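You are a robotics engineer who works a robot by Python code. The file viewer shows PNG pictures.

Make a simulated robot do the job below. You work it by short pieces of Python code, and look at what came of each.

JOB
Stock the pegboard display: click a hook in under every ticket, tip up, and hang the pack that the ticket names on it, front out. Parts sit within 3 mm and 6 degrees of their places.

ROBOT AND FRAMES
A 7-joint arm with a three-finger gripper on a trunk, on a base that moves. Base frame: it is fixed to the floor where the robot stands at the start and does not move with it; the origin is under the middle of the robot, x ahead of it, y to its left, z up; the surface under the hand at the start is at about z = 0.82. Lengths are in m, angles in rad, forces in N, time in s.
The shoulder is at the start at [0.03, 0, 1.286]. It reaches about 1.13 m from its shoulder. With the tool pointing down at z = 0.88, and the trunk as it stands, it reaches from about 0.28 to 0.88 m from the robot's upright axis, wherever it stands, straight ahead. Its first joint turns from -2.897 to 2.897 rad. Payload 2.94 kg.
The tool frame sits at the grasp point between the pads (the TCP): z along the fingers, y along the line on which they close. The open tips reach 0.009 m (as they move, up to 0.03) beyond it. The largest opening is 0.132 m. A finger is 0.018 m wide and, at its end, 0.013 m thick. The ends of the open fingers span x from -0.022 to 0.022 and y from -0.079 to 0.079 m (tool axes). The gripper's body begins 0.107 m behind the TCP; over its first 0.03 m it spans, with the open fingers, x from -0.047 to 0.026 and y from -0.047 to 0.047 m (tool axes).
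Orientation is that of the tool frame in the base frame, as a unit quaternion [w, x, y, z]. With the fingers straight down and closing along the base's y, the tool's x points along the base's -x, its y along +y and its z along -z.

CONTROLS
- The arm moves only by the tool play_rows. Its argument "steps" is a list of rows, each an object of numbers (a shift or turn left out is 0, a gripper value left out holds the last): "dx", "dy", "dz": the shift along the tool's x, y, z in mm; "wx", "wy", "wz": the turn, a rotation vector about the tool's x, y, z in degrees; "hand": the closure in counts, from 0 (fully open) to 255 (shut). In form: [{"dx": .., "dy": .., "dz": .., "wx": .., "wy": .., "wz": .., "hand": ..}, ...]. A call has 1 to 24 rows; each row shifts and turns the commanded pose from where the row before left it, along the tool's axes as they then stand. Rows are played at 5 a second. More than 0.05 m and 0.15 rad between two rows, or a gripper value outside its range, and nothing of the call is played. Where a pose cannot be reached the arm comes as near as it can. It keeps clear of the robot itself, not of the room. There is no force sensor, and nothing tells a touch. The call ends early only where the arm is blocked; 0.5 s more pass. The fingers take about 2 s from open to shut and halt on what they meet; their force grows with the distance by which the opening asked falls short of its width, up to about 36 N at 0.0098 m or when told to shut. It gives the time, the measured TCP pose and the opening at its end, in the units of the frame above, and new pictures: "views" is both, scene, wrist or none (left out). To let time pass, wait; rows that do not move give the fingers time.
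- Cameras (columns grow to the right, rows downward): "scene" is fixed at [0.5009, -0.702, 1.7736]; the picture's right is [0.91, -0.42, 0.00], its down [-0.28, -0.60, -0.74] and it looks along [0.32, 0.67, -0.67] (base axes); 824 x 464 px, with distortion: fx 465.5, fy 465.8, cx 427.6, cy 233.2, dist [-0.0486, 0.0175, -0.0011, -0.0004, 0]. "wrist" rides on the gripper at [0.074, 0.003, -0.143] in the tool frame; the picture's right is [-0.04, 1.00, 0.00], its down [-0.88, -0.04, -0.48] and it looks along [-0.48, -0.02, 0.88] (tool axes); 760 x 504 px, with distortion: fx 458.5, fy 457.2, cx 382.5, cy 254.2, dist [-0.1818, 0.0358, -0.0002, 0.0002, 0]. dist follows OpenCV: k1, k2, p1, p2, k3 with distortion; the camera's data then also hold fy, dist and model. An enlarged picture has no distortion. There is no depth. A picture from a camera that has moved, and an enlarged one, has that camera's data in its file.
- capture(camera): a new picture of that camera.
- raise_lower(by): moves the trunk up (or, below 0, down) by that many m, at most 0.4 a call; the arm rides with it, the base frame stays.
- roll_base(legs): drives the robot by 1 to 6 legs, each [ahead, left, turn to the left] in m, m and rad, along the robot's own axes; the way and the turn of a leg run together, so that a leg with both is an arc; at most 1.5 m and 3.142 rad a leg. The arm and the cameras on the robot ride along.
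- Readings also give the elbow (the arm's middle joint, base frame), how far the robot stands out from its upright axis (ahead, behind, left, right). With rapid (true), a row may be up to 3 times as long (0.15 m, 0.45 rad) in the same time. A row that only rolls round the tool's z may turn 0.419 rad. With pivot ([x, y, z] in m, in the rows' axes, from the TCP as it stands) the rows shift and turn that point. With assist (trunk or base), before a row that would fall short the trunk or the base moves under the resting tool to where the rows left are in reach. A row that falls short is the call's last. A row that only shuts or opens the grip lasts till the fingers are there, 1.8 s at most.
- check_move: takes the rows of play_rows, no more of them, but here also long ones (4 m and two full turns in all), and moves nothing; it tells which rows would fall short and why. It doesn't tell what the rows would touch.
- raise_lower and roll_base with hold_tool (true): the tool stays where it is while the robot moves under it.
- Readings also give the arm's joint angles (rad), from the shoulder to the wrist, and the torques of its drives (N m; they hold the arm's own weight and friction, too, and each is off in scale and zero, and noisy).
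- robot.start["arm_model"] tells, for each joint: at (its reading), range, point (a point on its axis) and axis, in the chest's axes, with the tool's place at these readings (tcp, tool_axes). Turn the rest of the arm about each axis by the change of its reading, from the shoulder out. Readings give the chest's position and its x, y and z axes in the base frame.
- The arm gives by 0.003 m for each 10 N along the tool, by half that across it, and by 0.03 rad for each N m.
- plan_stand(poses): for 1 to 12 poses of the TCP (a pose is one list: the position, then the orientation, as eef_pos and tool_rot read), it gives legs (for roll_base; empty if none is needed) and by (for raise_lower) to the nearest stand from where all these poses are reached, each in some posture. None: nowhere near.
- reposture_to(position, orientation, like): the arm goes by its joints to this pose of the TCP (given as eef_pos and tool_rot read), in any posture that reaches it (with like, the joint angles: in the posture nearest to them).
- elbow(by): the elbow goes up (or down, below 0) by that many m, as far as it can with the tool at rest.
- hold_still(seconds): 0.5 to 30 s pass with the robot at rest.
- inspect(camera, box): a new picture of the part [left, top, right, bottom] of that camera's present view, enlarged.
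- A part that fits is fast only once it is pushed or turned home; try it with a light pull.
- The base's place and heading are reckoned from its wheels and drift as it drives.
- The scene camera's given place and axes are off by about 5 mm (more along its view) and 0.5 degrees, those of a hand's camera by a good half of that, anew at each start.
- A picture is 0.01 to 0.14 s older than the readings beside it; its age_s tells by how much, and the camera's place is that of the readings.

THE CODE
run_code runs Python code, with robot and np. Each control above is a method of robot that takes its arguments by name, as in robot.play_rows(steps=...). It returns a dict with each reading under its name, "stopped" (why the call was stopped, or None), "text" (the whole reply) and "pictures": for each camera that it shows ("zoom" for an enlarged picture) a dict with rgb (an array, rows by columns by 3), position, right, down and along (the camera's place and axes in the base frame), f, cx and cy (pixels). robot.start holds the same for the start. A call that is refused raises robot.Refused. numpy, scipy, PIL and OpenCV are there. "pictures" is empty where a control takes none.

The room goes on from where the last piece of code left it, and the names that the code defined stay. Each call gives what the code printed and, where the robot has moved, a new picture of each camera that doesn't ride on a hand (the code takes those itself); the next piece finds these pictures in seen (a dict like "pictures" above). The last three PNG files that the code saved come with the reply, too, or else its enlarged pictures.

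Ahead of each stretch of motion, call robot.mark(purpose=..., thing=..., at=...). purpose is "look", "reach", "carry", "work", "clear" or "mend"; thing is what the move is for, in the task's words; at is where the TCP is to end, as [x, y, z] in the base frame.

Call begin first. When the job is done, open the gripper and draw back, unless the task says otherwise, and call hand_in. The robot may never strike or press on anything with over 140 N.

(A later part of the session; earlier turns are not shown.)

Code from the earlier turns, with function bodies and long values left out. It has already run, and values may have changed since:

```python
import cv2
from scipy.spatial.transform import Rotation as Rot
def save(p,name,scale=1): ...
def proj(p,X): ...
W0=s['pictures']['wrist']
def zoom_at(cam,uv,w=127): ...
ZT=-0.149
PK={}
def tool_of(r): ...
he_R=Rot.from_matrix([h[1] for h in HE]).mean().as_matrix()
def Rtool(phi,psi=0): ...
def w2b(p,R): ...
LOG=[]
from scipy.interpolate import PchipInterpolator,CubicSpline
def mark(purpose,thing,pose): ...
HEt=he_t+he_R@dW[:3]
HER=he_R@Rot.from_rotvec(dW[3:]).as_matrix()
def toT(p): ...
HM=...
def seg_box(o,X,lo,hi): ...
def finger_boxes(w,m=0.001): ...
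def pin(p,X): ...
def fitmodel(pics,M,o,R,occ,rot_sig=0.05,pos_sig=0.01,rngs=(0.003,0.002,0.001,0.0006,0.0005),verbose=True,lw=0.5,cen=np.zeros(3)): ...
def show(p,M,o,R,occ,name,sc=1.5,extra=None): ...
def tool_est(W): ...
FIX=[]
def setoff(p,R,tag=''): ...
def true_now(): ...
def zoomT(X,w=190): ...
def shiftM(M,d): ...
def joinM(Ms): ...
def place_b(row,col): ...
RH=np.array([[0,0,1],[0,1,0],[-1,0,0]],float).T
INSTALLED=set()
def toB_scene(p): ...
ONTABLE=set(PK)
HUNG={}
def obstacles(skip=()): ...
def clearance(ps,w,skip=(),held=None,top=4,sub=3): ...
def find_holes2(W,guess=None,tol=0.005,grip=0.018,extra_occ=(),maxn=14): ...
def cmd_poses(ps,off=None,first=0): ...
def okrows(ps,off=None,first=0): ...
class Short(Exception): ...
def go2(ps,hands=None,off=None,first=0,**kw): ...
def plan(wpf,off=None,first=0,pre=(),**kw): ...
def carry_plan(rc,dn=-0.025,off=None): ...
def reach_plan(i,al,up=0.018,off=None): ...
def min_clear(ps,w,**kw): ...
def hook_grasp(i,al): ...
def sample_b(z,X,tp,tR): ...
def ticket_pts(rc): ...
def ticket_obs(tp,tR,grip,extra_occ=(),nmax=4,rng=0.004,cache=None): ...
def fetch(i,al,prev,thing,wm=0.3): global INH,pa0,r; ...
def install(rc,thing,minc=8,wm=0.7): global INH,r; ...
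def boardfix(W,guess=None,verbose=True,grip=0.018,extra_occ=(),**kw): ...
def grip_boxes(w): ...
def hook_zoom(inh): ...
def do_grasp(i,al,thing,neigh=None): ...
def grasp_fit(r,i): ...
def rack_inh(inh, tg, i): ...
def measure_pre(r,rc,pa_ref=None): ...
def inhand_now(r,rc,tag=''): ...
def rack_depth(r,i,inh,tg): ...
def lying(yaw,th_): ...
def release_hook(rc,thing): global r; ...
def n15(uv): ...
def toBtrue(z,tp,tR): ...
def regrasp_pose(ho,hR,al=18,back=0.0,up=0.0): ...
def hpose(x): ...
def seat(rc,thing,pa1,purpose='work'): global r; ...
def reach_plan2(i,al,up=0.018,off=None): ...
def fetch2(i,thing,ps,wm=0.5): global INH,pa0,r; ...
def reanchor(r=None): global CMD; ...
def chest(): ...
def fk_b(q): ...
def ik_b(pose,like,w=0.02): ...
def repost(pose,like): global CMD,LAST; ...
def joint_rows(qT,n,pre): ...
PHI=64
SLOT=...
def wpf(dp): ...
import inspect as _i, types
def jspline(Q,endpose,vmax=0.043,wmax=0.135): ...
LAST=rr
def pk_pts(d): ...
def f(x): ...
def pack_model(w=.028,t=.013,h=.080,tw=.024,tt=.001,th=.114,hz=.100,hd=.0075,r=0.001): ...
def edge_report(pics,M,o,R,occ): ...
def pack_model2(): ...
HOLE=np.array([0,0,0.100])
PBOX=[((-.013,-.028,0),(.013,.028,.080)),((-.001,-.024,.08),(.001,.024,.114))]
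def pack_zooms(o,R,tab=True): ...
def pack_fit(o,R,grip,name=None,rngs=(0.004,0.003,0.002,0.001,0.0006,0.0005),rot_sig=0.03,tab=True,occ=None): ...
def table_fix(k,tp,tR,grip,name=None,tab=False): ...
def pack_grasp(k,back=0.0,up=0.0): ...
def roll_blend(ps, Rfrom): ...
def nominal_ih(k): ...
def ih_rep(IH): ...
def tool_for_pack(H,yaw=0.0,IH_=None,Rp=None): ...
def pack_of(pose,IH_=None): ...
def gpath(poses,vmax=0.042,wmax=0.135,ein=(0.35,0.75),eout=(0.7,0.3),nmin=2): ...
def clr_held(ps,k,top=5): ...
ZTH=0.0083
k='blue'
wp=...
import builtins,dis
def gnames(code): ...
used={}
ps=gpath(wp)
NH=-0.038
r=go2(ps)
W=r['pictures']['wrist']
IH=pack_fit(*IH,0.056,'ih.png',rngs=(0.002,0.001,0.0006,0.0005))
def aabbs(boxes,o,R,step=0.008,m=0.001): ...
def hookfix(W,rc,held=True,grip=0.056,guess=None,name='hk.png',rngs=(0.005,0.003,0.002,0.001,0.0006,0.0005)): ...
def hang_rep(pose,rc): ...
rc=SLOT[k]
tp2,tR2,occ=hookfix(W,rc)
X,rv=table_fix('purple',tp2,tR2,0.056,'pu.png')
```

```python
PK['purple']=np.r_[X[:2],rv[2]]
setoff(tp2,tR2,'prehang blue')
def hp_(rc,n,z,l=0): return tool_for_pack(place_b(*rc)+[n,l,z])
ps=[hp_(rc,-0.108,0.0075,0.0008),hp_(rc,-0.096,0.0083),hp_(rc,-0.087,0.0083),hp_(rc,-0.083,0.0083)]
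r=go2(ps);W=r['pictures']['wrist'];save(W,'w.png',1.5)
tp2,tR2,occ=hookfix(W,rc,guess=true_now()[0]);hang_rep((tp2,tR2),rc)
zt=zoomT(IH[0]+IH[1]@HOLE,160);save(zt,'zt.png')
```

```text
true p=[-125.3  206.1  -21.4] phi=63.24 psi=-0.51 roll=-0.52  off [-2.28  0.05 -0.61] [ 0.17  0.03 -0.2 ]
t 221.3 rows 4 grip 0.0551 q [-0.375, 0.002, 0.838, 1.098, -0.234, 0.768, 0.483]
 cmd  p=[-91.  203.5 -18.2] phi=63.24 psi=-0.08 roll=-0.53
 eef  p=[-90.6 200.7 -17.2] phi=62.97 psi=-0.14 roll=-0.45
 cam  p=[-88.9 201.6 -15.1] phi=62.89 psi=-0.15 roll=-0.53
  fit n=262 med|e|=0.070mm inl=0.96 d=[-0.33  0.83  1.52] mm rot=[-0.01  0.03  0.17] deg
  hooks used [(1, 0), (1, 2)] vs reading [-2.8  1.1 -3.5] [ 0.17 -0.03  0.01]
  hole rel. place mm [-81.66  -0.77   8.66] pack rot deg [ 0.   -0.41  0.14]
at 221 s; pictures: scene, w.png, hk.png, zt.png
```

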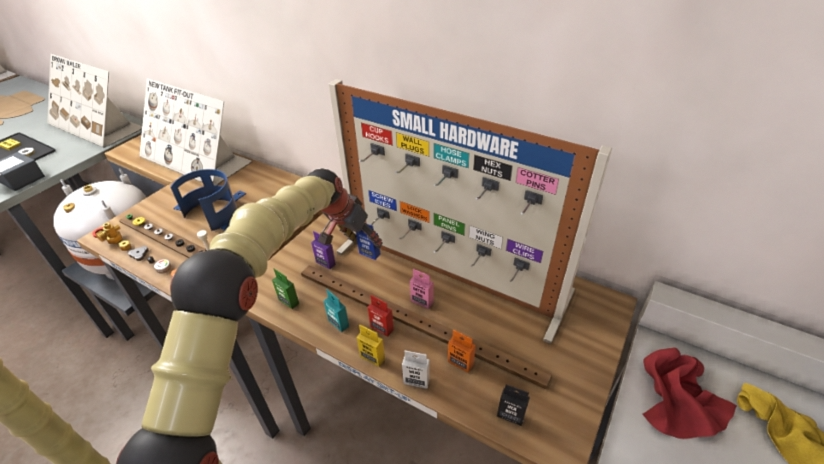

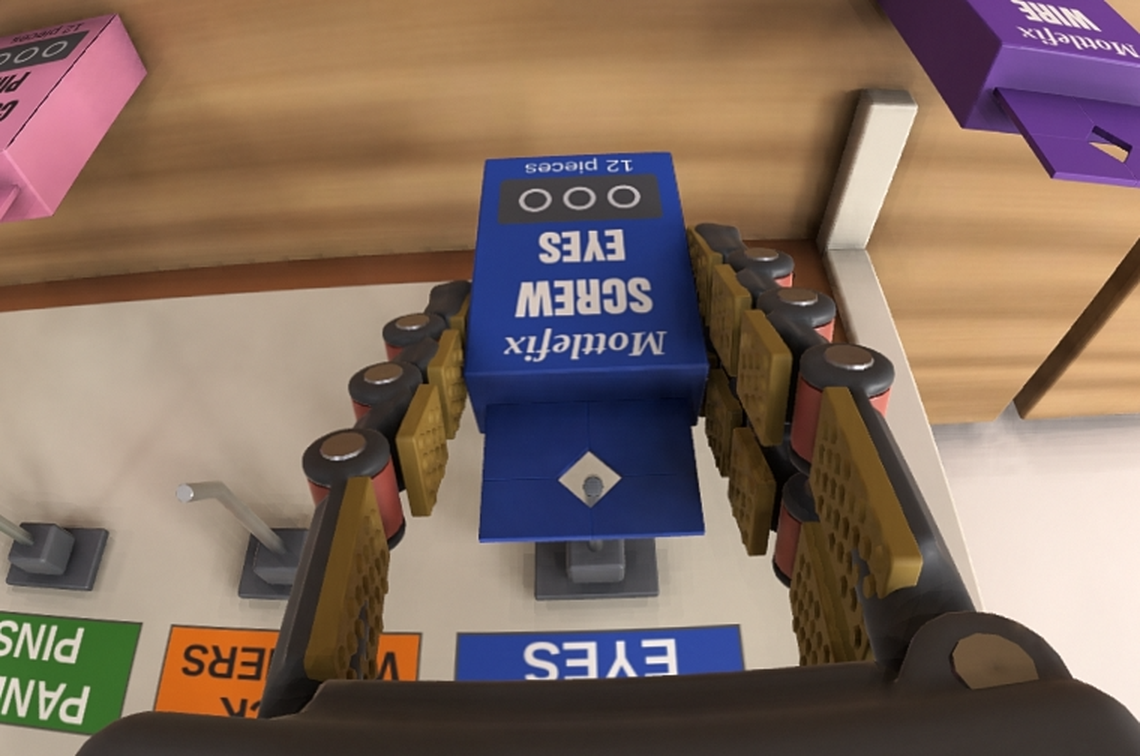

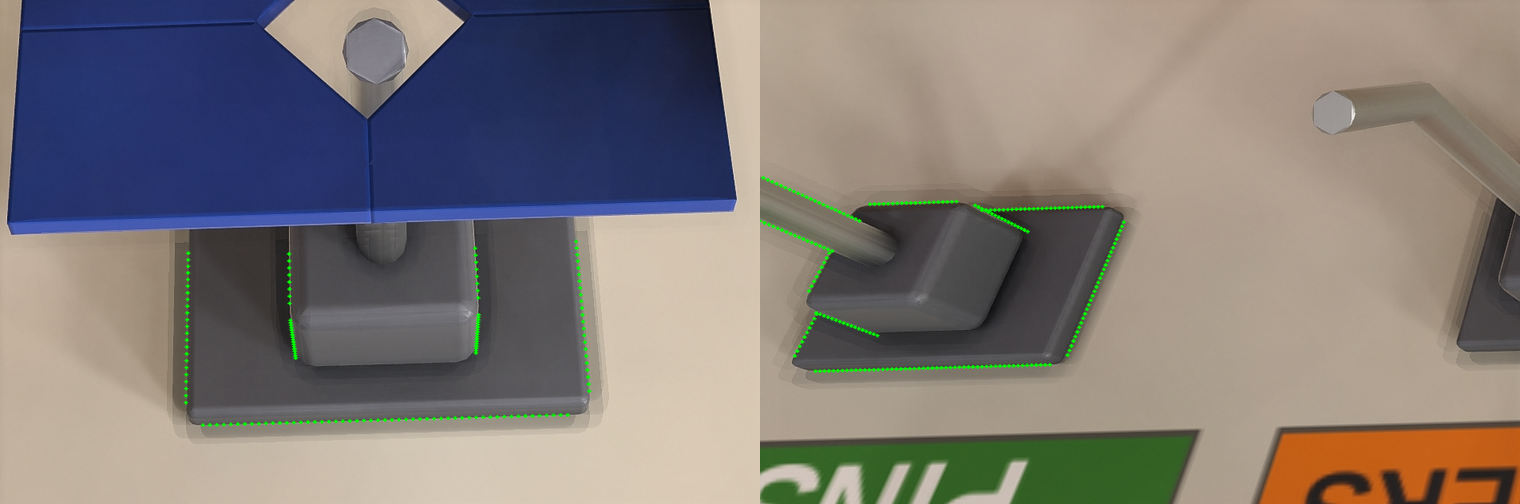

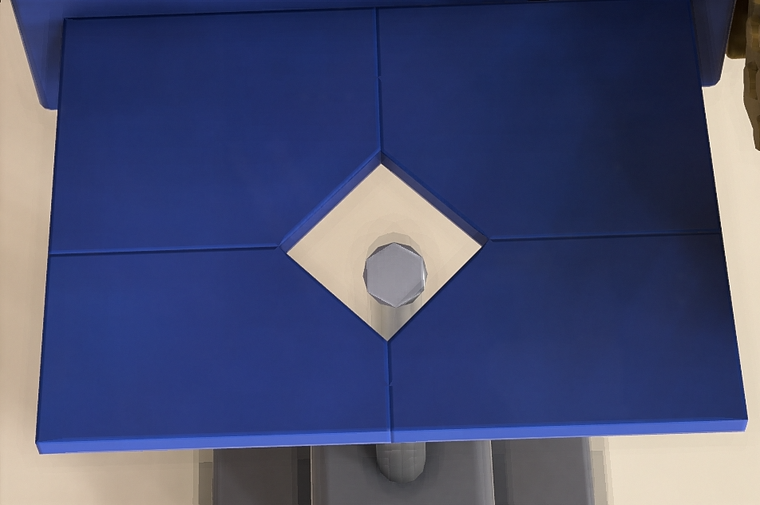

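```python
setoff(tp2,tR2,'tip blue')
THREAD=[(-0.0775,0.0081),(-0.070,0.0043),(-0.062,0.0004),(-0.052,0),(-0.043,-0.0003),(NH,-0.0015),(NH,-0.0034)]
ps=[hp_(rc,*a) for a in THREAD];print(clr_held(ps,k))
r=go2(ps);W=r['pictures']['wrist'];save(W,'w.png',1.5)
IH1=pack_fit(*IH,0.056,None,rngs=(0.002,0.001,0.0006,0.0005));ih_rep(IH1)
tp2,tR2,occ=hookfix(W,rc,guess=true_now()[0]);hang_rep((tp2,tR2),rc)
zt=zoomT(IH[0]+IH[1]@HOLE,160);save(zt,'zt.png')
```

```text
true p=[-91.7 202.8 -18.5] phi=62.86 psi=-0.14 roll=-0.36  off [-0.75 -0.74 -0.32] [ 0.17 -0.38 -0.06]
inst10 0 held@0 | board 15 fing@6 | inst00 41 j6@5 | table 46 held@6 | inst11 47 thumb2@5
t 223.0 rows 7 grip 0.0551 q [-0.353, 0.141, 0.784, 0.99, -0.206, 0.794, 0.442]
 cmd  p=[-47.5 204.3 -30.2] phi=63.65 psi=-0.21 roll=-0.53
 eef  p=[-48.  202.4 -30.1] phi=63.53 psi=-0.13 roll=-0.28
 cam  p=[-48.5 203.1 -28.8] phi=63.58 psi=-0.15 roll=-0.23
  fit n=428 med|e|=0.019mm inl=0.93 d=[-0.03  0.    0.04] mm rot=[-0.01  0.02 -0.03] deg
  in hand: hole off (pack axes) mm [ 2.01 -0.46 -1.12] rot deg [0.35 0.75 0.24]
  fit n=356 med|e|=0.050mm inl=0.93 d=[ 0.68 -0.77 -1.17] mm rot=[-0.07 -0.05  0.03] deg
  hooks used [(1, 0), (1, 1)] vs reading [-1.   1.2 -2.3] [0.03 0.05 0.07]
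  hole rel. place mm [-39.02   0.73  -4.13] pack rot deg [0.15 0.36 0.19]
at 223 s; pictures: scene, w.png, hk.png, zt.png
```

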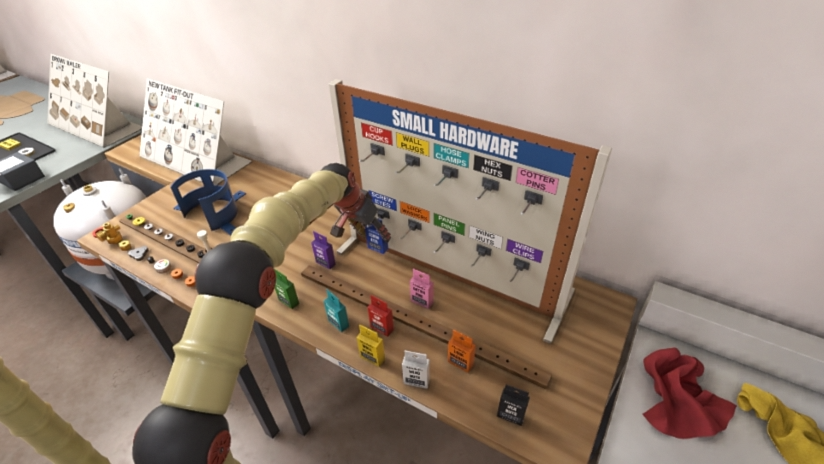

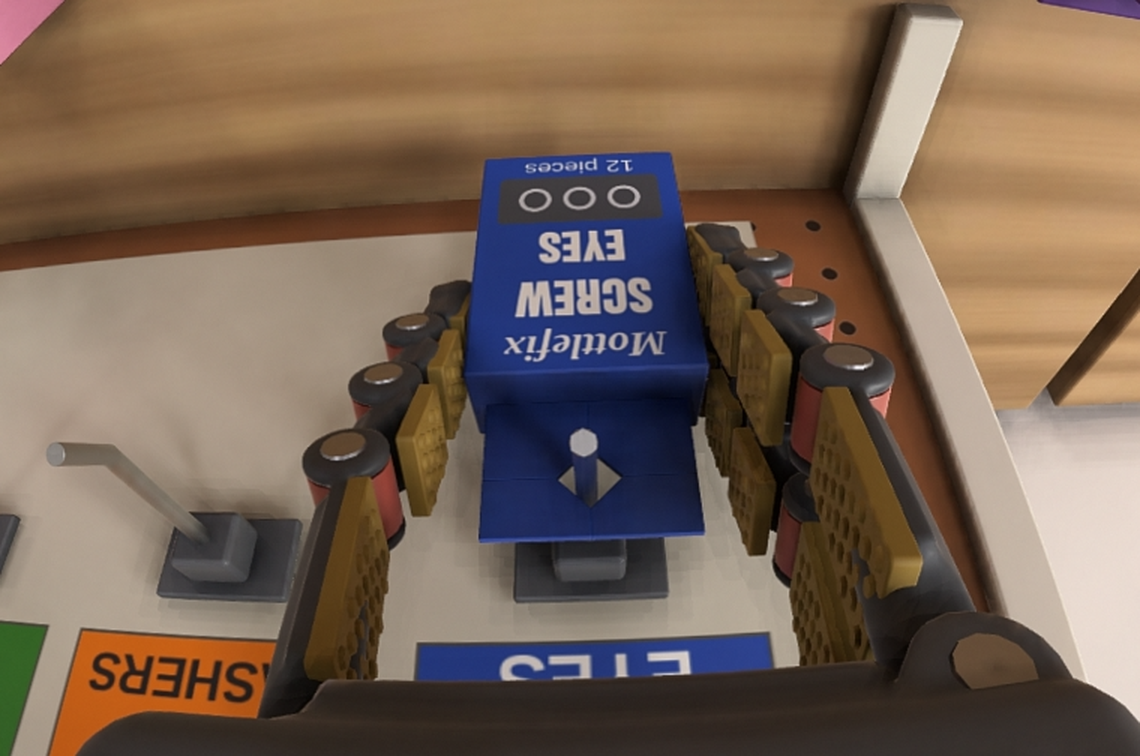

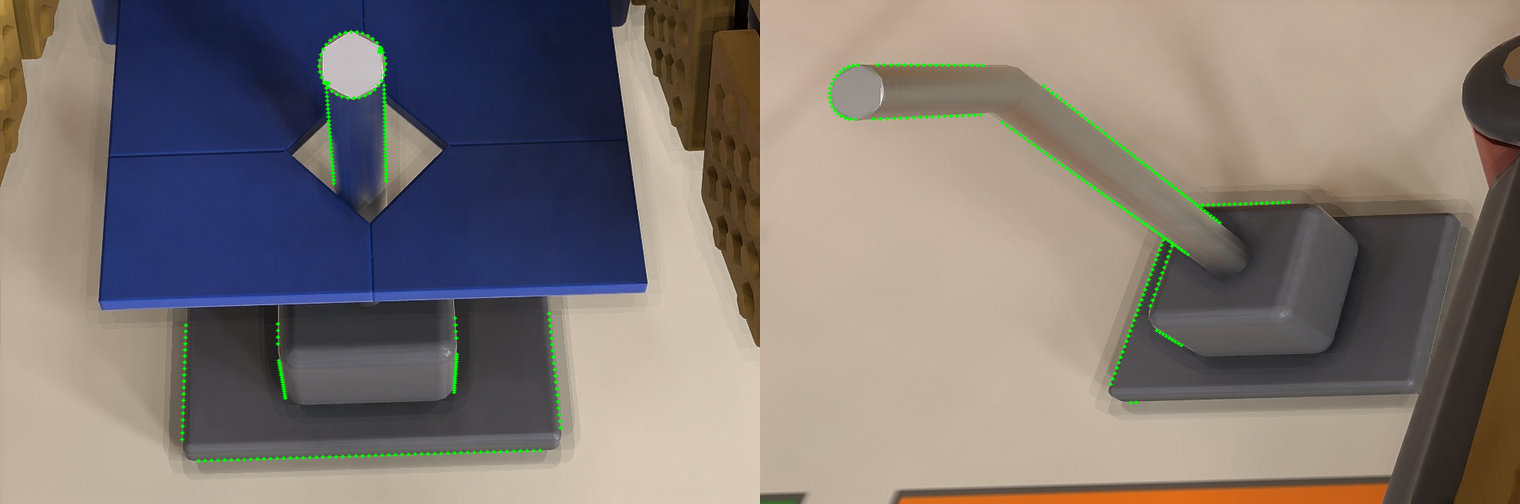

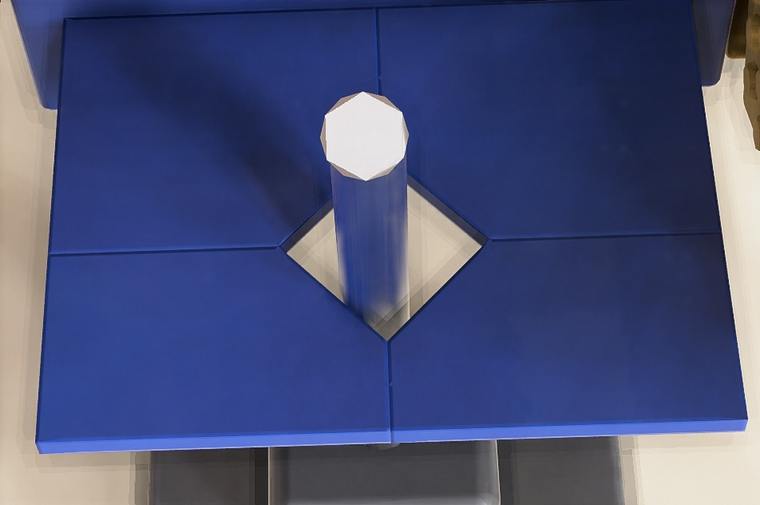

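```python
setoff(tp2,tR2,'hung blue')
def gpath(poses,vs=0.042,wmax=0.135,ein=(0.35,0.75),eout=(0.7,0.3),nmin=2):
    Rf=poses[0][1];A=np.array([np.r_[p,Rot.from_matrix(R@Rf.T).as_rotvec()] for p,R in poses]);vs=np.ones(len(A))*np.array(vs)
    dist=lambda a,b,v:max(np.linalg.norm(a[:3]-b[:3])/v,np.linalg.norm(a[3:]-b[3:])/(wmax*v/0.042),1e-6)
    t=np.r_[0,np.cumsum([dist(A[i],A[i+1],0.042) for i in range(len(A)-1)])]
    f=PchipInterpolator(t,A);tt=np.linspace(0,t[-1],300);S=f(tt);V=np.interp(tt,t,vs)
    sl=np.r_[0,np.cumsum([dist(S[i],S[i+1],V[i]) for i in range(299)])];L=sl[-1]
    for n in range(nmin,80):
        wt=np.ones(n)
        a=min(n,len(ein));wt[:a]=np.minimum(wt[:a],ein[:a])
        b=min(n,len(eout))
        if b: wt[-b:]=np.minimum(wt[-b:],eout[-b:])
        if wt.sum()>=L: break
    ts=np.interp(np.cumsum(wt)/wt.sum()*L,sl,tt)
    return [(a[:3],Rot.from_rotvec(a[3:]).as_matrix()@Rf) for a in f(ts)]
NAME=dict(blue='SCREW EYES',orange='LOCK WASHERS',green='PANEL PINS',white='WING NUTS',purple='WIRE CLIPS',red='CUP HOOKS',yellow='WALL PLUGS',teal='HOSE CLAMPS',black='HEX NUTS',pink='COTTER PINS')
def hung_fit(k,W,name='hung.png',grip=0.068):
    rc=SLOT[k];tp,tR,_=hookfix(W,rc,held=False,grip=grip,guess=true_now()[0],name=None)
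    o,R=pack_fit(tR.T@(HUNG[k]-tp),tR.T,grip,name,rot_sig=0.05)
    H=tp+tR@(o+R@HOLE);print('  hung',k,'hole rel. place',np.round((H-place_b(*rc))*1000,1),'rot',np.round(np.degrees(Rot.from_matrix(tR@R).as_rotvec()),1))
    HUNG[k]=H-HOLE;return tp,tR
def release(k,d=(-0.09,0,0.035)):
    p,R=true_now();HUNG[k]=np.array([pack_of((p,R))[0][0],*(place_b(*SLOT[k])[1:]+[0,-0.0041])])-HOLE
    ps=gpath([(p,R),(p+d,R)],vs=0.034);print('  retreat',len(ps),clearance([(p,R)]+ps,0.068,top=5))
    mark('clear',NAME[k]+' pack',ps[-1])
    return go2([(p,R)]+ps,[124]+[None]*len(ps))
r=release(k);W=r['pictures']['wrist'];save(W,'w.png',1.5)
tp2,tR2=hung_fit(k,W)
```

```text
true p=[-49.5 204.3 -31.2] phi=63.63 psi=-0.08 roll=-0.21  off [-1.95  0.02 -0.98] [ 0.32 -0.02  0.13]
  retreat 5 blue 5 thumb2@0 | board 16 fing@0 | inst10 29 fing2@0 | inst00 42 j6@0 | inst11 46 thumb2@0
t 225.2 rows 6 grip 0.0677 q [-0.401, -0.12, 0.843, 1.206, -0.237, 0.791, 0.51]
 cmd  p=[-137.5  204.3    4.8] phi=63.65 psi=-0.21 roll=-0.53
 eef  p=[-138.5  200.3    6.9] phi=63.53 psi=-0.13 roll=-0.28
 cam  p=[-137.4  202.1    6.5] phi=63.57 psi=-0.21 roll=-0.27
  fit n=370 med|e|=0.054mm inl=0.96 d=[ 0.13  1.59 -0.5 ] mm rot=[-0.08 -0.02  0.02] deg
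  hooks used [(1, 0), (1, 2)] vs reading [-2.6  0.5 -2.8] [0.02 0.02 0.08]
  fit n=589 med|e|=0.003mm inl=1.00 d=[-1.46  0.63 -0.06] mm rot=[ 1.07 -0.41  0.54] deg
  hung blue hole rel. place [-40.7   0.1  -4.2] rot [ 1.1 -0.4  0.5]
at 225 s; pictures: scene, w.png, hung.png
```

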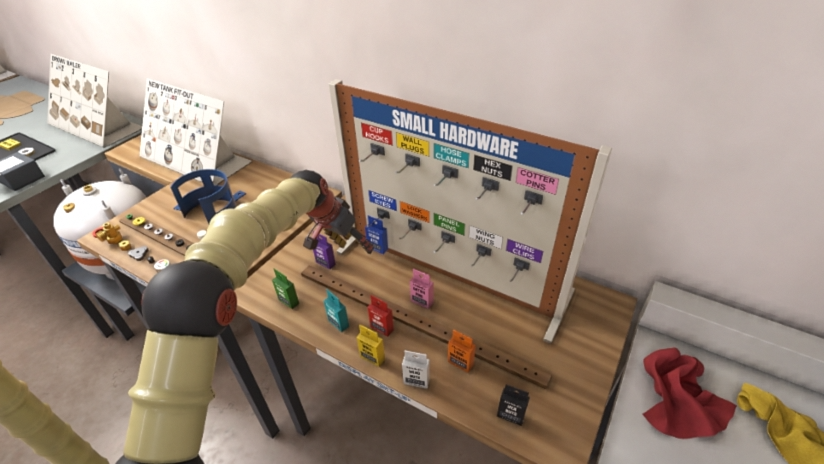

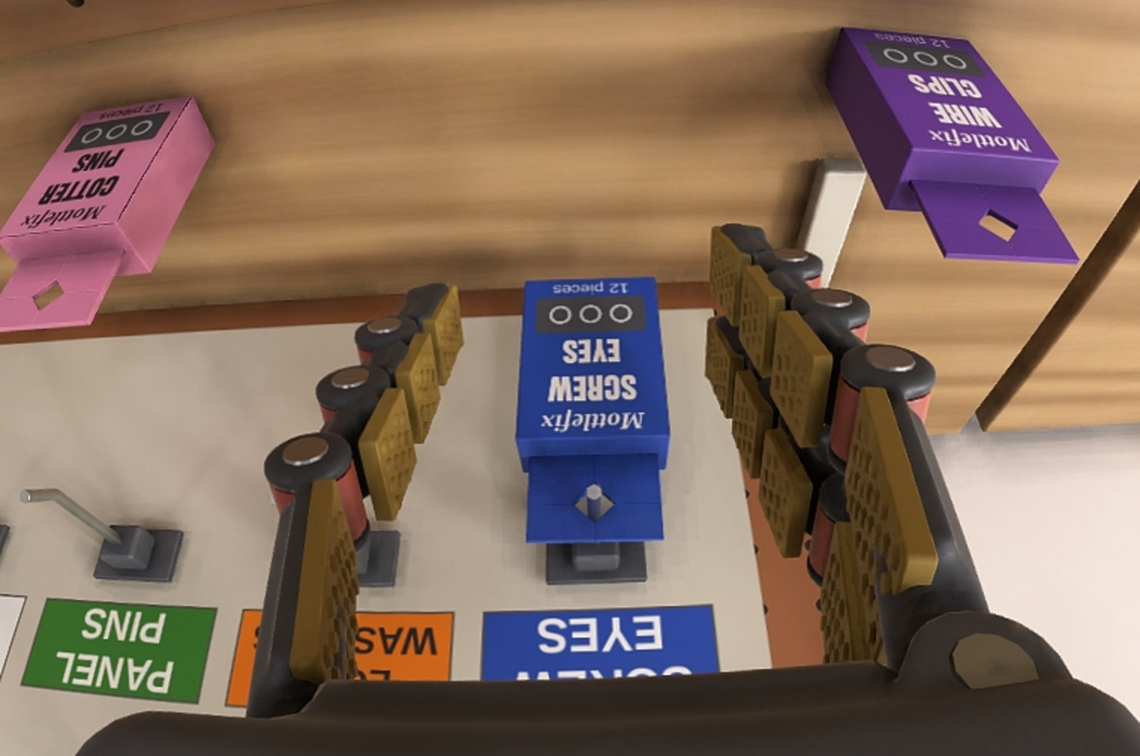

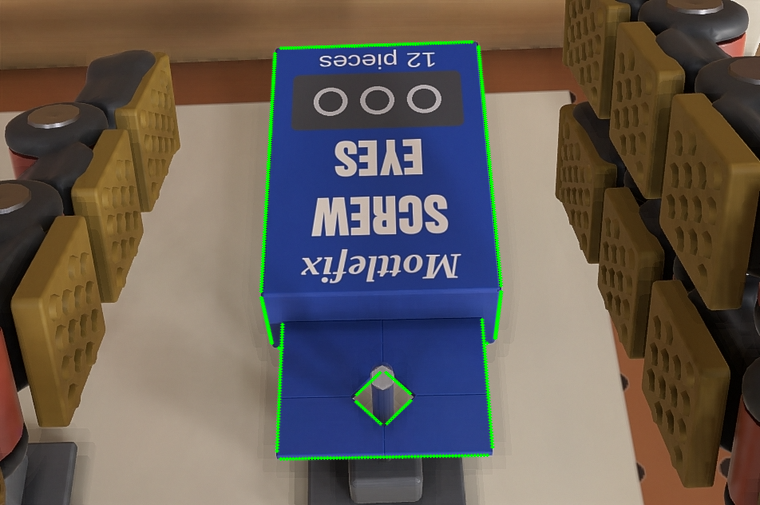

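```python
def upd(k,tp,tR,grip,name=None):
    X,rv=table_fix(k,tp,tR,grip,name)
    # slide along the line of sight to the table's height
    cam=tp+tR@HEt;C=X+[0,0,0.06];C2=cam+(C-cam)*(ZT+0.06-cam[2])/(C[2]-cam[2]);C3=(C+C2)/2
    if abs(X[2]-ZT)<0.003 and np.abs(rv[:2]).max()<0.02: PK[k]=np.r_[C3[:2],rv[2]]
    else: print('   not used')
upd('purple',tp2,tR2,0.068);upd('pink',tp2,tR2,0.068)
setoff(tp2,tR2,'retreat blue')
def reach_pack(k,via=(),back=0.11):
    g=pack_grasp(k);wp=[true_now()]+list(via)+[pack_grasp(k,back),pack_grasp(k,0.06),g]
    ps=gpath(wp,vs=[0.042]*(1+len(via))+[0.032,0.028,0.026])
    print('  rows',len(ps),'| others:',clearance([true_now()]+ps,0.074,skip=(k,)))
    cl=[]
    for p_ in ps:
        cl.append(clearance([p_],0.074,skip=[x for x in obstacles() if x!=k],top=1).split()[1])
    print('  to the pack by row',cl);print('  ',okrows(ps))
    return ps
def grab(k,ps,off=None):
    global IH
    mark('reach',NAME[k]+' pack',ps[-1])
    r=go2(ps+[ps[-1]],[112]+[None]*(len(ps)-1)+[157],off=off);W=r['pictures']['wrist'];save(W,'w.png',1.5)
    IH=pack_fit(*nominal_ih(k),0.056,'ih.png');ih_rep(IH);return r
k='purple'
p,R=true_now();ps=reach_pack(k,via=[(np.array([-0.175,0.255,0.028]),Rtool(PHI,-1))])
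```

```text
fit n=412 med|e|=0.001mm inl=0.98 d=[-0.02  0.06 -0.83] mm rot=[-0.    0.06 -0.01] deg
   purple [-128.9  332.5 -149.8] [-0.    0.06 -3.16] was [-128.8  332.5] -3.1
  fit n=407 med|e|=0.001mm inl=0.99 d=[-1.03  0.23 -0.81] mm rot=[ 0.05  0.04 -0.8 ] deg
   pink [-117.2   14.9 -149.8] [0.05 0.04 0.14] was [-116.1   14.6] 0.9
 true p=[-140.   202.6    3.7] phi=63.59 psi=-0.13 roll=-0.25  off [-2.45 -1.72 -1.08] [ 0.29 -0.06  0.08]
  rows 10 | others: table 35 fing@10 | rack 35 fing@10 | green 38 cam@10 | inst10 50 fing2@0
  to the pack by row ['49', '44', '46', '47', '44', '19', '13', '9', '9', '9']
   (True, 'every row is in reach')
at 225 s; pictures: scene, 841_zoom.png, 842_zoom.png
```

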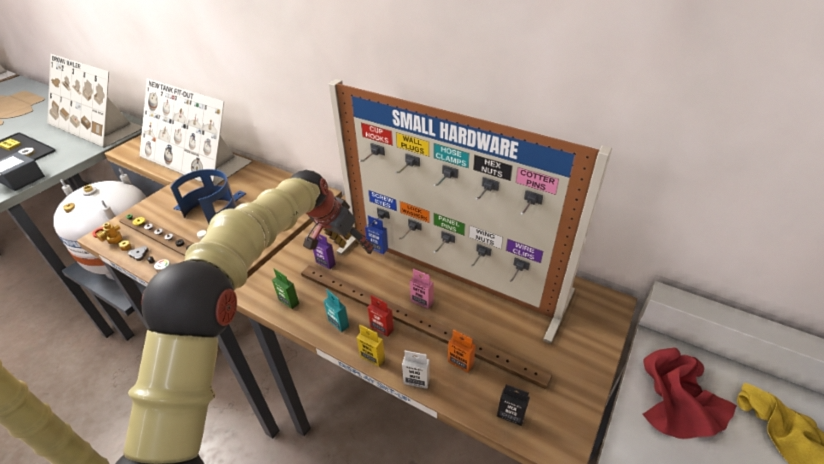

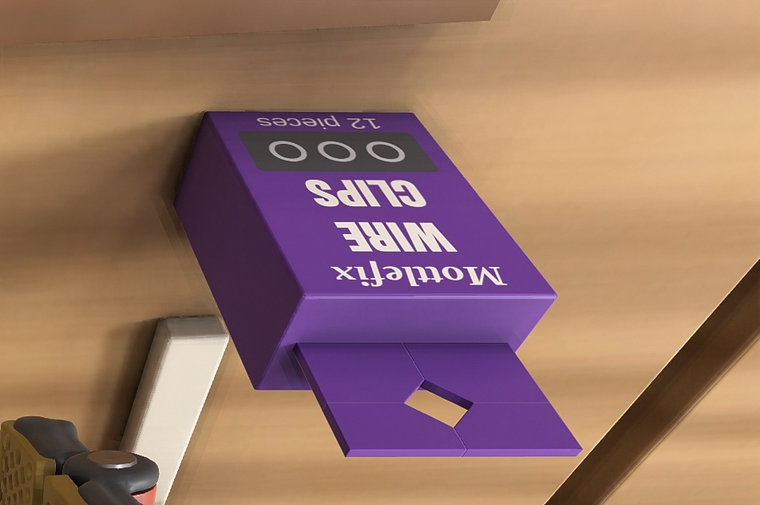

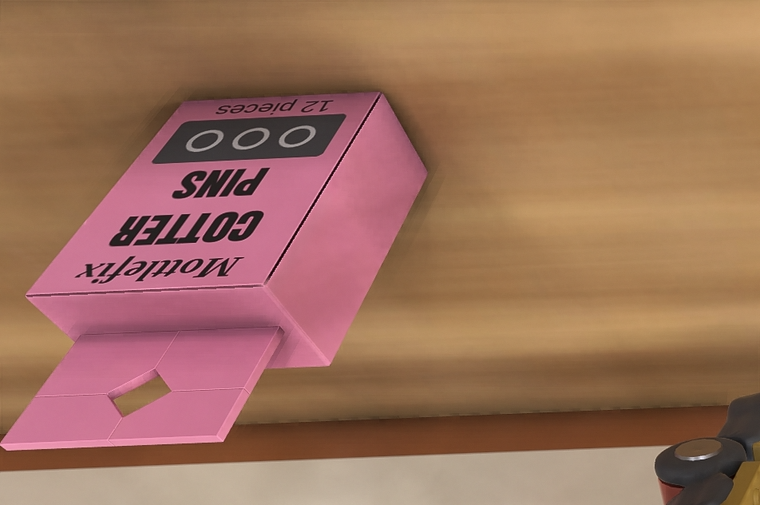

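```python
ZT=-0.1497
OFFG=[np.array([-0.0018,-0.001,-0.0006]),Rot.from_rotvec(np.radians([0.25,-0.05,0])).as_matrix()]
r=grab(k,ps,off=OFFG)
def carry_pack(k,vias,npre=-0.094,lift=0.06):
    rc=SLOT[k];H0,Rp0=pack_of(true_now());y0=np.degrees(PK[k][2]);Pl=place_b(*rc)
    pts=[H0+[0,0,lift]]+[np.array(v,float) for v in vias]+[Pl+[npre-0.03,0,ZTH+0.002],Pl+[npre,0,ZTH]]
    d=np.r_[0,np.cumsum([np.linalg.norm(pts[i+1]-pts[i]) for i in range(len(pts)-2)])];yw=list(y0*(1-d/d[-1]))+[0]
    wp=[true_now()]+[tool_for_pack(p_,y_) for p_,y_ in zip(pts,yw)]
    ps=gpath(wp,vs=[0.042]*(len(wp)-2)+[0.028,0.02]);print('  rows',len(ps),okrows(ps))
    print('  ',clearance(ps[2:-2],0.056,skip=(k,),held=(IH,PBOX),top=6));print('   start:',clearance([true_now()]+ps[:3],0.056,skip=(k,'table'),held=(IH,PBOX),top=3));print('   end:',clearance(ps[-3:],0.056,skip=(k,),held=(IH,PBOX),top=4))
    print(np.round([pack_of(p_)[0] for p_ in ps],3).T)
    return ps
ps=carry_pack(k,[(-0.155,0.27,0.06),(-0.165,0.13,0.09),(-0.165,0.0,0.095),(-0.16,-0.12,0.085),(-0.148,-0.19,0.04)])
```

```text
t 228.4 rows 11 grip 0.0551 q [-0.604, 0.099, 0.864, 1.049, -0.37, 0.791, 0.853]
 cmd  p=[-136.   333.7  -76.5] phi=64.03 psi=-3.16 roll=-0.24
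 eef  p=[-135.8  333.7  -74.2] phi=64.28 psi=-3.31 roll=-0.05
 cam  p=[-135.4  332.9  -75. ] phi=64.20 psi=-3.33 roll=0.03
  fit n=434 med|e|=0.009mm inl=0.92 d=[ 1.93 -0.17 -2.45] mm rot=[0.1  0.61 0.37] deg
  in hand: hole off (pack axes) mm [ 2.25 -0.22 -2.45] rot deg [0.1  0.61 0.37]
  rows 20 (True, 'every row is in reach')
   inst14 31 held@15 | pink 44 held@10 | table 58 held@15 | inst13 58 fing@13 | rack 59 held@15 | orange 61 held@13
   start: rack 25 held@0 | post 35 held@1 | green 38 cam@0
   end: inst14 15 held@2 | inst13 52 fing2@2 | table 57 held@2 | rack 60 held@0
[[-0.127 -0.127 -0.133 -0.149 -0.157 -0.161 -0.164 -0.165 -0.165 -0.165
  -0.165 -0.165 -0.163 -0.161 -0.158 -0.152 -0.139 -0.116 -0.1   -0.094]
 [ 0.332  0.332  0.321  0.29   0.254  0.215  0.176  0.136  0.095  0.055
   0.014 -0.026 -0.067 -0.107 -0.145 -0.178 -0.198 -0.203 -0.203 -0.203]
 [-0.037 -0.007  0.029  0.051  0.066  0.077  0.085  0.09   0.092  0.094
   0.095  0.094  0.092  0.087  0.076  0.053  0.024  0.009  0.008  0.008]]
at 228 s; pictures: scene, w.png, ih.png
```

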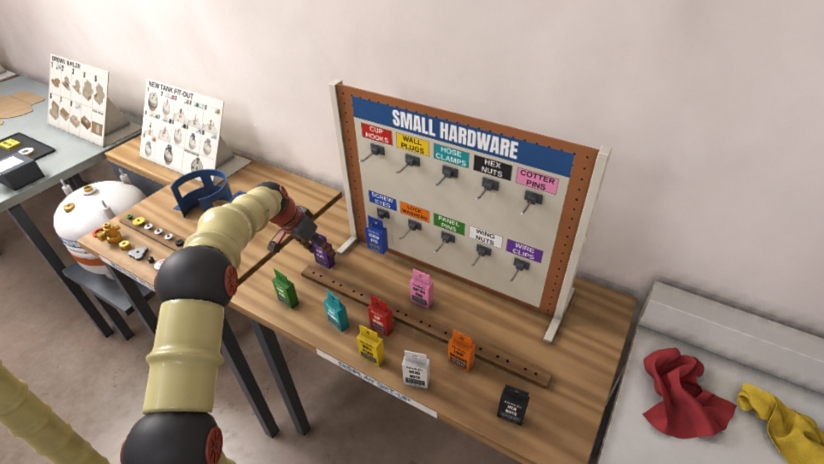

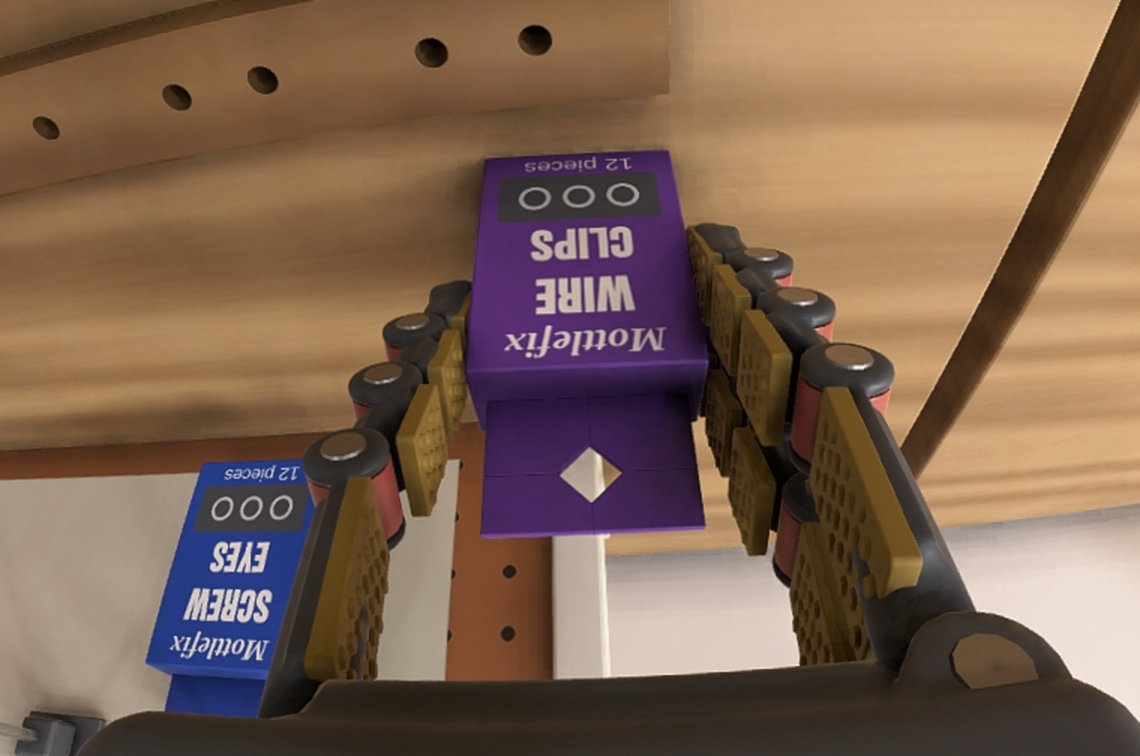

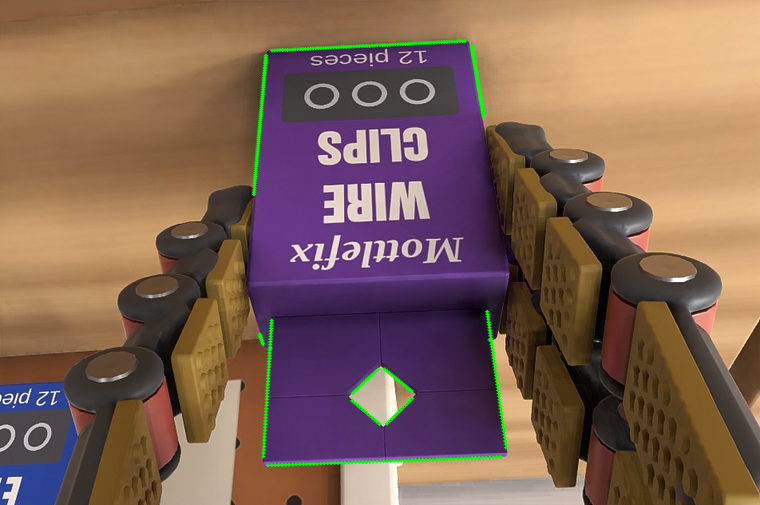

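```python
OFFH=[np.array([-0.0018,0.0,-0.0007]),Rot.from_rotvec(np.radians([0.2,-0.05,0])).as_matrix()]
def to_hook(k,ps,off=None):
    global IH,tp2,tR2,W
    rc=SLOT[k];mark('carry',NAME[k]+' pack',tool_for_pack(place_b(*rc)+[NH,0,-0.0035]))
    r=go2(ps,off=off);ONTABLE.discard(k);W=r['pictures']['wrist'];save(W,'w.png',1.5)
    IH=pack_fit(*IH,0.056,None,rngs=(0.002,0.001,0.0006,0.0005));ih_rep(IH)
    tp2,tR2,occ=hookfix(W,rc);hang_rep((tp2,tR2),rc)
    zt=zoomT(IH[0]+IH[1]@(HOLE+[0,0,0.008]),200);im=zt['rgb'].copy()
    for X_ in ([-0.0765,0,0.0081],):
        u=pin(zt,((place_b(*rc)+X_-tp2)@tR2)[None])[0][0];cv2.drawMarker(im,(int(round(u[0])),int(round(u[1]))),(255,0,0),cv2.MARKER_CROSS,14,1)
    save(im,'zt.png');return r
r=to_hook(k,ps,OFFH)
```

```text
t 233.2 rows 20 grip 0.0551 q [0.326, -0.028, 0.836, 1.155, 0.225, 0.747, -0.473]
 cmd  p=[-102.8 -203.   -16.8] phi=63.43 psi=-0.38 roll=-0.29
 eef  p=[-104.3 -207.1  -20.7] phi=63.22 psi=-0.52 roll=-0.03
 cam  p=[-104.9 -205.1  -19.9] phi=63.24 psi=-0.64 roll=0.02
  fit n=436 med|e|=0.024mm inl=0.93 d=[-0.01  0.01  0.  ] mm rot=[-0.01 -0.02  0.07] deg
  in hand: hole off (pack axes) mm [ 2.24 -0.21 -2.45] rot deg [0.09 0.6  0.43]
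  fit n=203 med|e|=0.047mm inl=0.97 d=[-0.21 -0.79 -1.4 ] mm rot=[ 0.02  0.   -0.08] deg
  hooks used [(1, 4)] vs reading [-2.4  0.8 -1.8] [-0.08 -0.   -0.02]
  hole rel. place mm [-96.85  -1.38   4.16] pack rot deg [ 0.03 -0.17 -0.23]
at 233 s; pictures: scene, w.png, hk.png, zt.png
```

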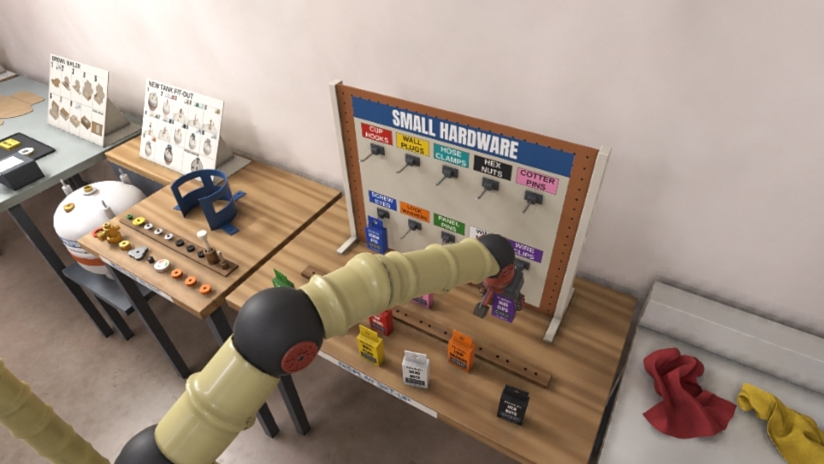

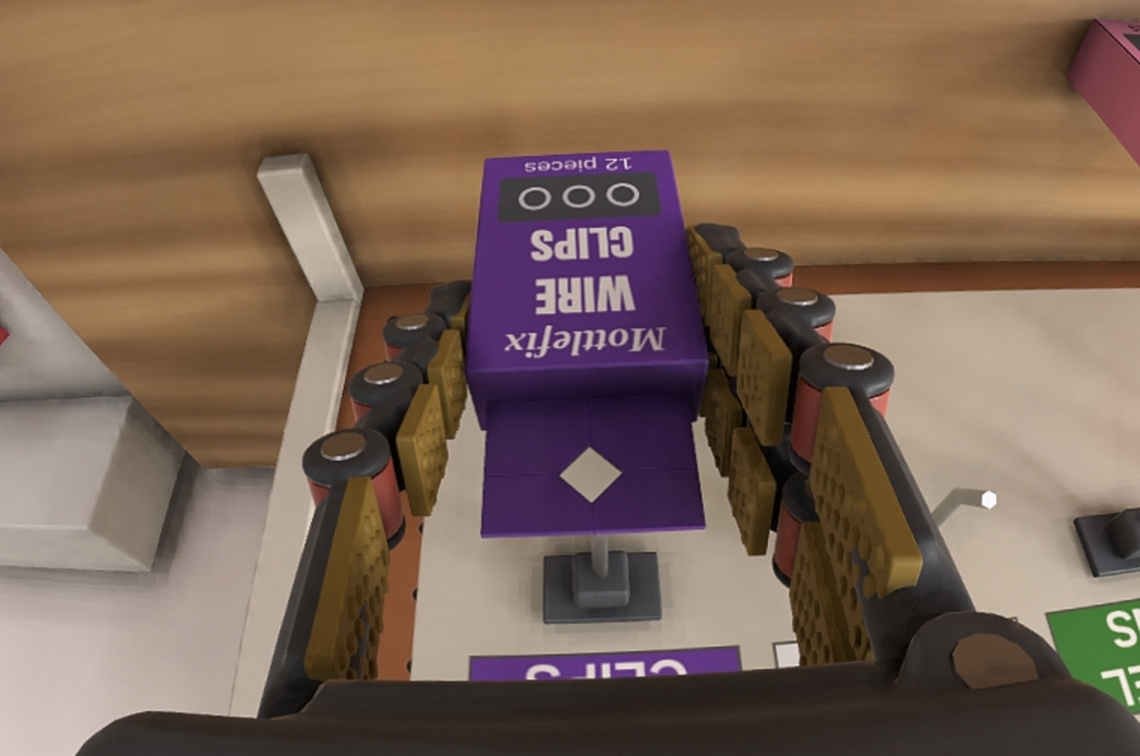

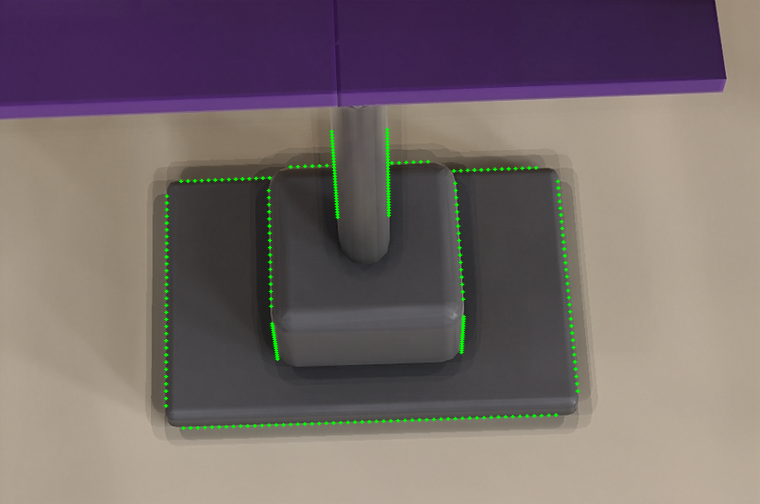

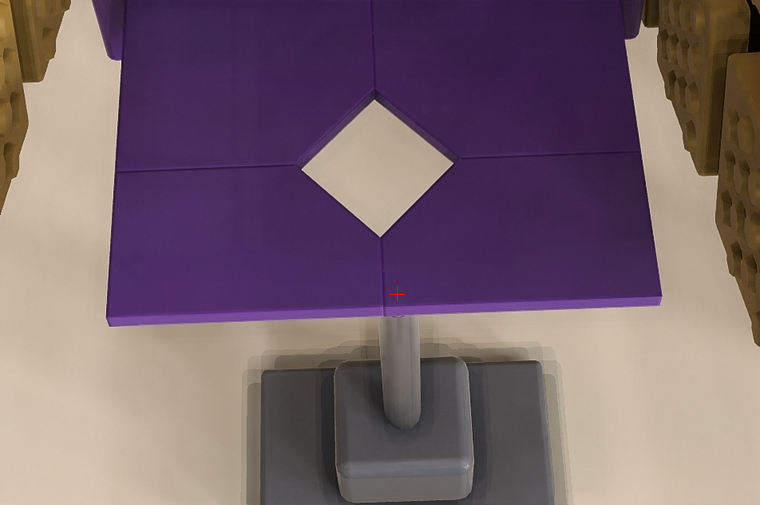

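```python
def look_hole(k):
    global tp2,tR2,W
    rc=SLOT[k];W=LAST['pictures']['wrist']
    tp2,tR2,occ=hookfix(W,rc,guess=true_now()[0],name=None);hang_rep((tp2,tR2),rc)
    zt=zoomT(IH[0]+IH[1]@(HOLE+[0,0,0.008]),200);im=zt['rgb'].copy()
    u=pin(zt,((place_b(*rc)+[-0.0765,0,0.0081]-tp2)@tR2)[None])[0][0];cv2.drawMarker(im,(int(round(u[0])),int(round(u[1]))),(255,0,0),cv2.MARKER_CROSS,14,1);save(im,'zt.png')
def to_tip(k):
    rc=SLOT[k];setoff(tp2,tR2,'prehang '+k);H=pack_of(true_now())[0]-place_b(*rc)
    ps=[hp_(rc,H[0]*0.65-0.083*0.35,H[2]*0.3+ZTH*0.7,H[1]*0.3),hp_(rc,H[0]*0.2-0.083*0.8,ZTH),hp_(rc,-0.083,ZTH)]
    r=go2(ps);look_hole(k);return r
def thread(k,zend=-0.003):
    global IH
    rc=SLOT[k];setoff(tp2,tR2,'tip '+k);H=pack_of(true_now())[0]-place_b(*rc);ps=[]
    if H[0]<-0.088: ps=[hp_(rc,H[0]*0.6-0.083*0.4,H[2]*0.2+ZTH*0.8,H[1]*0.2),hp_(rc,-0.0835,ZTH)]
    ps+=[hp_(rc,*a) for a in THREAD[:-1]]+[hp_(rc,NH,zend)]
    print('  ',clearance(ps,0.056,skip=(k,'inst%d%d'%rc),held=(IH,PBOX)))
    r=go2(ps);IH=pack_fit(*IH,0.056,None,rngs=(0.004,0.002,0.001,0.0006,0.0005));ih_rep(IH);look_hole(k);return r
r=to_tip(k)
```

```text
true p=[-107.3 -204.3  -21.7] phi=63.23 psi=-0.66 roll=-0.06  off [-4.57 -1.32 -4.87] [ 0.24 -0.2  -0.29]
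t 234.9 rows 3 grip 0.0551 q [0.318, -0.003, 0.841, 1.089, 0.216, 0.78, -0.461]
 cmd  p=[ -89.  -201.6  -12.6] phi=63.60 psi=-0.15 roll=-0.32
 eef  p=[ -90.4 -203.5  -12.5] phi=63.46 psi=-0.19 roll=-0.04
 cam  p=[ -90.2 -203.   -13.7] phi=63.37 psi=-0.20 roll=-0.07
  fit n=100 med|e|=0.005mm inl=0.98 d=[-3.04 -0.51  0.82] mm rot=[-0.01 -0.   -0.05] deg
  hooks used [(1, 4)] vs reading [-2.6  0.6 -0.8] [-0.05  0.    0.01]
  hole rel. place mm [-82.19   0.55  11.35] pack rot deg [-0.03 -0.04  0.24]
at 235 s; pictures: scene, zt.png
```

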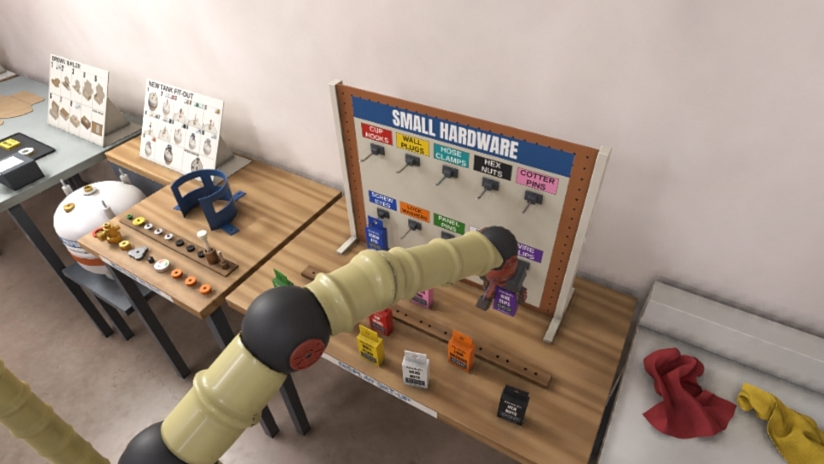

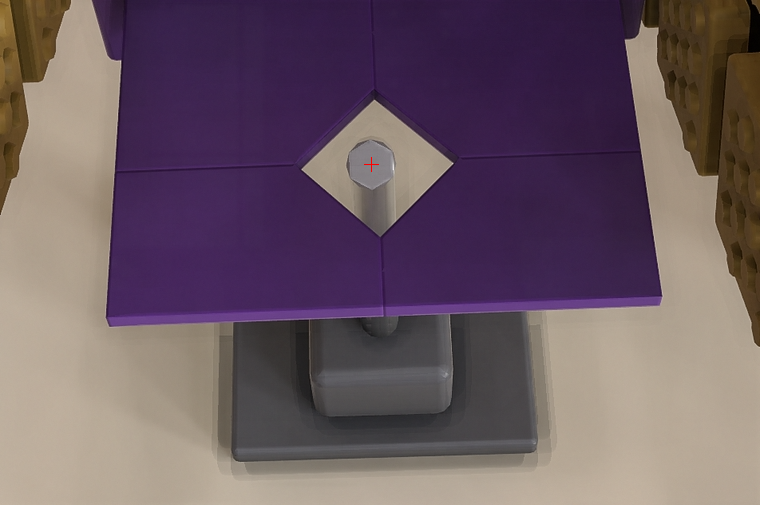

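```python
for L_ in LOG[-10:]:
    rr=L_['r'];cp,cR=w2b(*L_['cmd']);ep,eR=w2b(*tool_of(rr))
    cam=L_['cam'];ce=None
    if cam is not None:
        Rc=cam[1]@np.linalg.inv(he_R) if False else None
    print(rr['time'],'cmd',np.round(cp*1000,1),'eef-cmd',np.round((ep-cp)*1000,1),'chest',rr['chest position'],rr['trunk travel left (down, up)'],rr['joint angles'][1:4],rr['joint torques'][1:4])
for F in FIX[-7:]:
    cp,cR=w2b(*F['log']['cmd']);print(F['tag'],np.round((F['true'][0]-cp)*1000,1))
```

```text
203.3 cmd [-123.9  101.8  205.9] eef-cmd [-0.7 -3.2  1.7] chest [0.2751, -0.3683, 1.2876] [-0.352, 0.188] [-0.333, 1.644, 1.316] [-15.48, -18.49, -10.58]
207.0 cmd [-329.4  432.   335.3] eef-cmd [-0.3 -1.9  1.1] chest [0.2724, -0.3675, 1.2892] [-0.352, 0.188] [-0.218, 0.897, 1.262] [-17.73, -18.36, -14.25]
217.1 cmd [-290.8  439.7  -79.1] eef-cmd [-0.5 -1.9  3. ] chest [0.2731, -0.3684, 0.9571] [-0.023, 0.517] [-0.093, 0.969, 1.187] [-19.68, -19.27, -13.99]
220.2 cmd [-123.   206.   -20.8] eef-cmd [-0.6 -1.7  1.4] chest [0.2756, -0.3691, 0.9578] [-0.023, 0.517] [-0.073, 0.853, 1.19] [-20.69, -20.11, -14.71]
221.3 cmd [-91.  203.5 -18.2] eef-cmd [ 0.4 -2.8  1. ] chest [0.2759, -0.3688, 0.9578] [-0.023, 0.517] [0.002, 0.838, 1.098] [-21.83, -20.39, -13.89]
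223.0 cmd [-47.5 204.3 -30.2] eef-cmd [-0.5 -1.9  0.1] chest [0.2753, -0.3688, 0.9586] [-0.023, 0.517] [0.141, 0.784, 0.99] [-24.39, -20.47, -14.86]
225.2 cmd [-137.5  204.3    4.8] eef-cmd [-1.  -3.9  2.1] chest [0.2745, -0.3693, 0.958] [-0.023, 0.517] [-0.12, 0.843, 1.206] [-18.65, -19.52, -14.66]
228.4 cmd [-136.   333.7  -76.5] eef-cmd [0.2 0.  2.4] chest [0.2741, -0.3673, 0.9575] [-0.023, 0.517] [0.099, 0.864, 1.049] [-23.56, -20.34, -13.83]
233.2 cmd [-102.8 -203.   -16.8] eef-cmd [-1.5 -4.2 -3.9] chest [0.2758, -0.3719, 0.9568] [-0.023, 0.517] [-0.028, 0.836, 1.155] [-20.56, -21.66, -12.45]
234.9 cmd [ -89.  -201.6  -12.6] eef-cmd [-1.4 -1.8  0.2] chest [0.2758, -0.3718, 0.9569] [-0.023, 0.517] [-0.003, 0.841, 1.089] [-22.23, -19.93, -14.59]
preins01 [-3.9 -0.6 -3.5]
pre blue [  -2.3   -2.5 -333.1]
prehang blue [-2.3  0.1 -0.6]
tip blue [-0.8 -0.7 -0.3]
hung blue [-1.9  0.  -1. ]
retreat blue [-2.5 -1.7 -1.1]
prehang purple [-4.6 -1.3 -4.9]
at 235 s; pictures: none, as the robot has not moved
```

```python
THREAD=[(-0.0775,0.0088),(-0.070,0.0050),(-0.062,0.0010),(-0.052,0.0005),(-0.043,0.0002),(NH,-0.001),(NH,-0.0034)]
r=thread(k,zend=-0.0026)
```

```text
true p=[ -92.7 -202.5  -14.5] phi=63.37 psi=-0.19 roll=-0.11  off [-3.74 -0.83 -1.82] [ 0.22 -0.24 -0.05]
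   board 15 fing@5 | inst13 38 fing2@5 | inst04 40 j6@5 | table 46 held@6
t 236.6 rows 7 grip 0.0551 q [0.293, 0.134, 0.792, 0.986, 0.194, 0.791, -0.414]
 cmd  p=[ -44.8 -202.1  -26.6] phi=63.64 psi=-0.39 roll=-0.29
 eef  p=[ -47.1 -204.8  -28.4] phi=63.45 psi=-0.64 roll=0.07
 cam  p=[ -45.3 -203.4  -25.7] phi=63.30 psi=-0.69 roll=0.03
  fit n=431 med|e|=0.033mm inl=0.92 d=[-0.04 -0.    0.04] mm rot=[-0.   -0.   -0.02] deg
  in hand: hole off (pack axes) mm [ 2.2  -0.21 -2.4 ] rot deg [0.09 0.59 0.41]
  fit n=179 med|e|=0.052mm inl=0.97 d=[ 0.66 -0.07  1.  ] mm rot=[-0.01 -0.08 -0.05] deg
  hooks used [(1, 4)] vs reading [-2.3  0.5 -3.3] [-0.05  0.08  0.01]
  hole rel. place mm [-37.09  -0.03  -3.19] pack rot deg [ 0.06 -0.03 -0.26]
at 237 s; pictures: scene, zt.png
```

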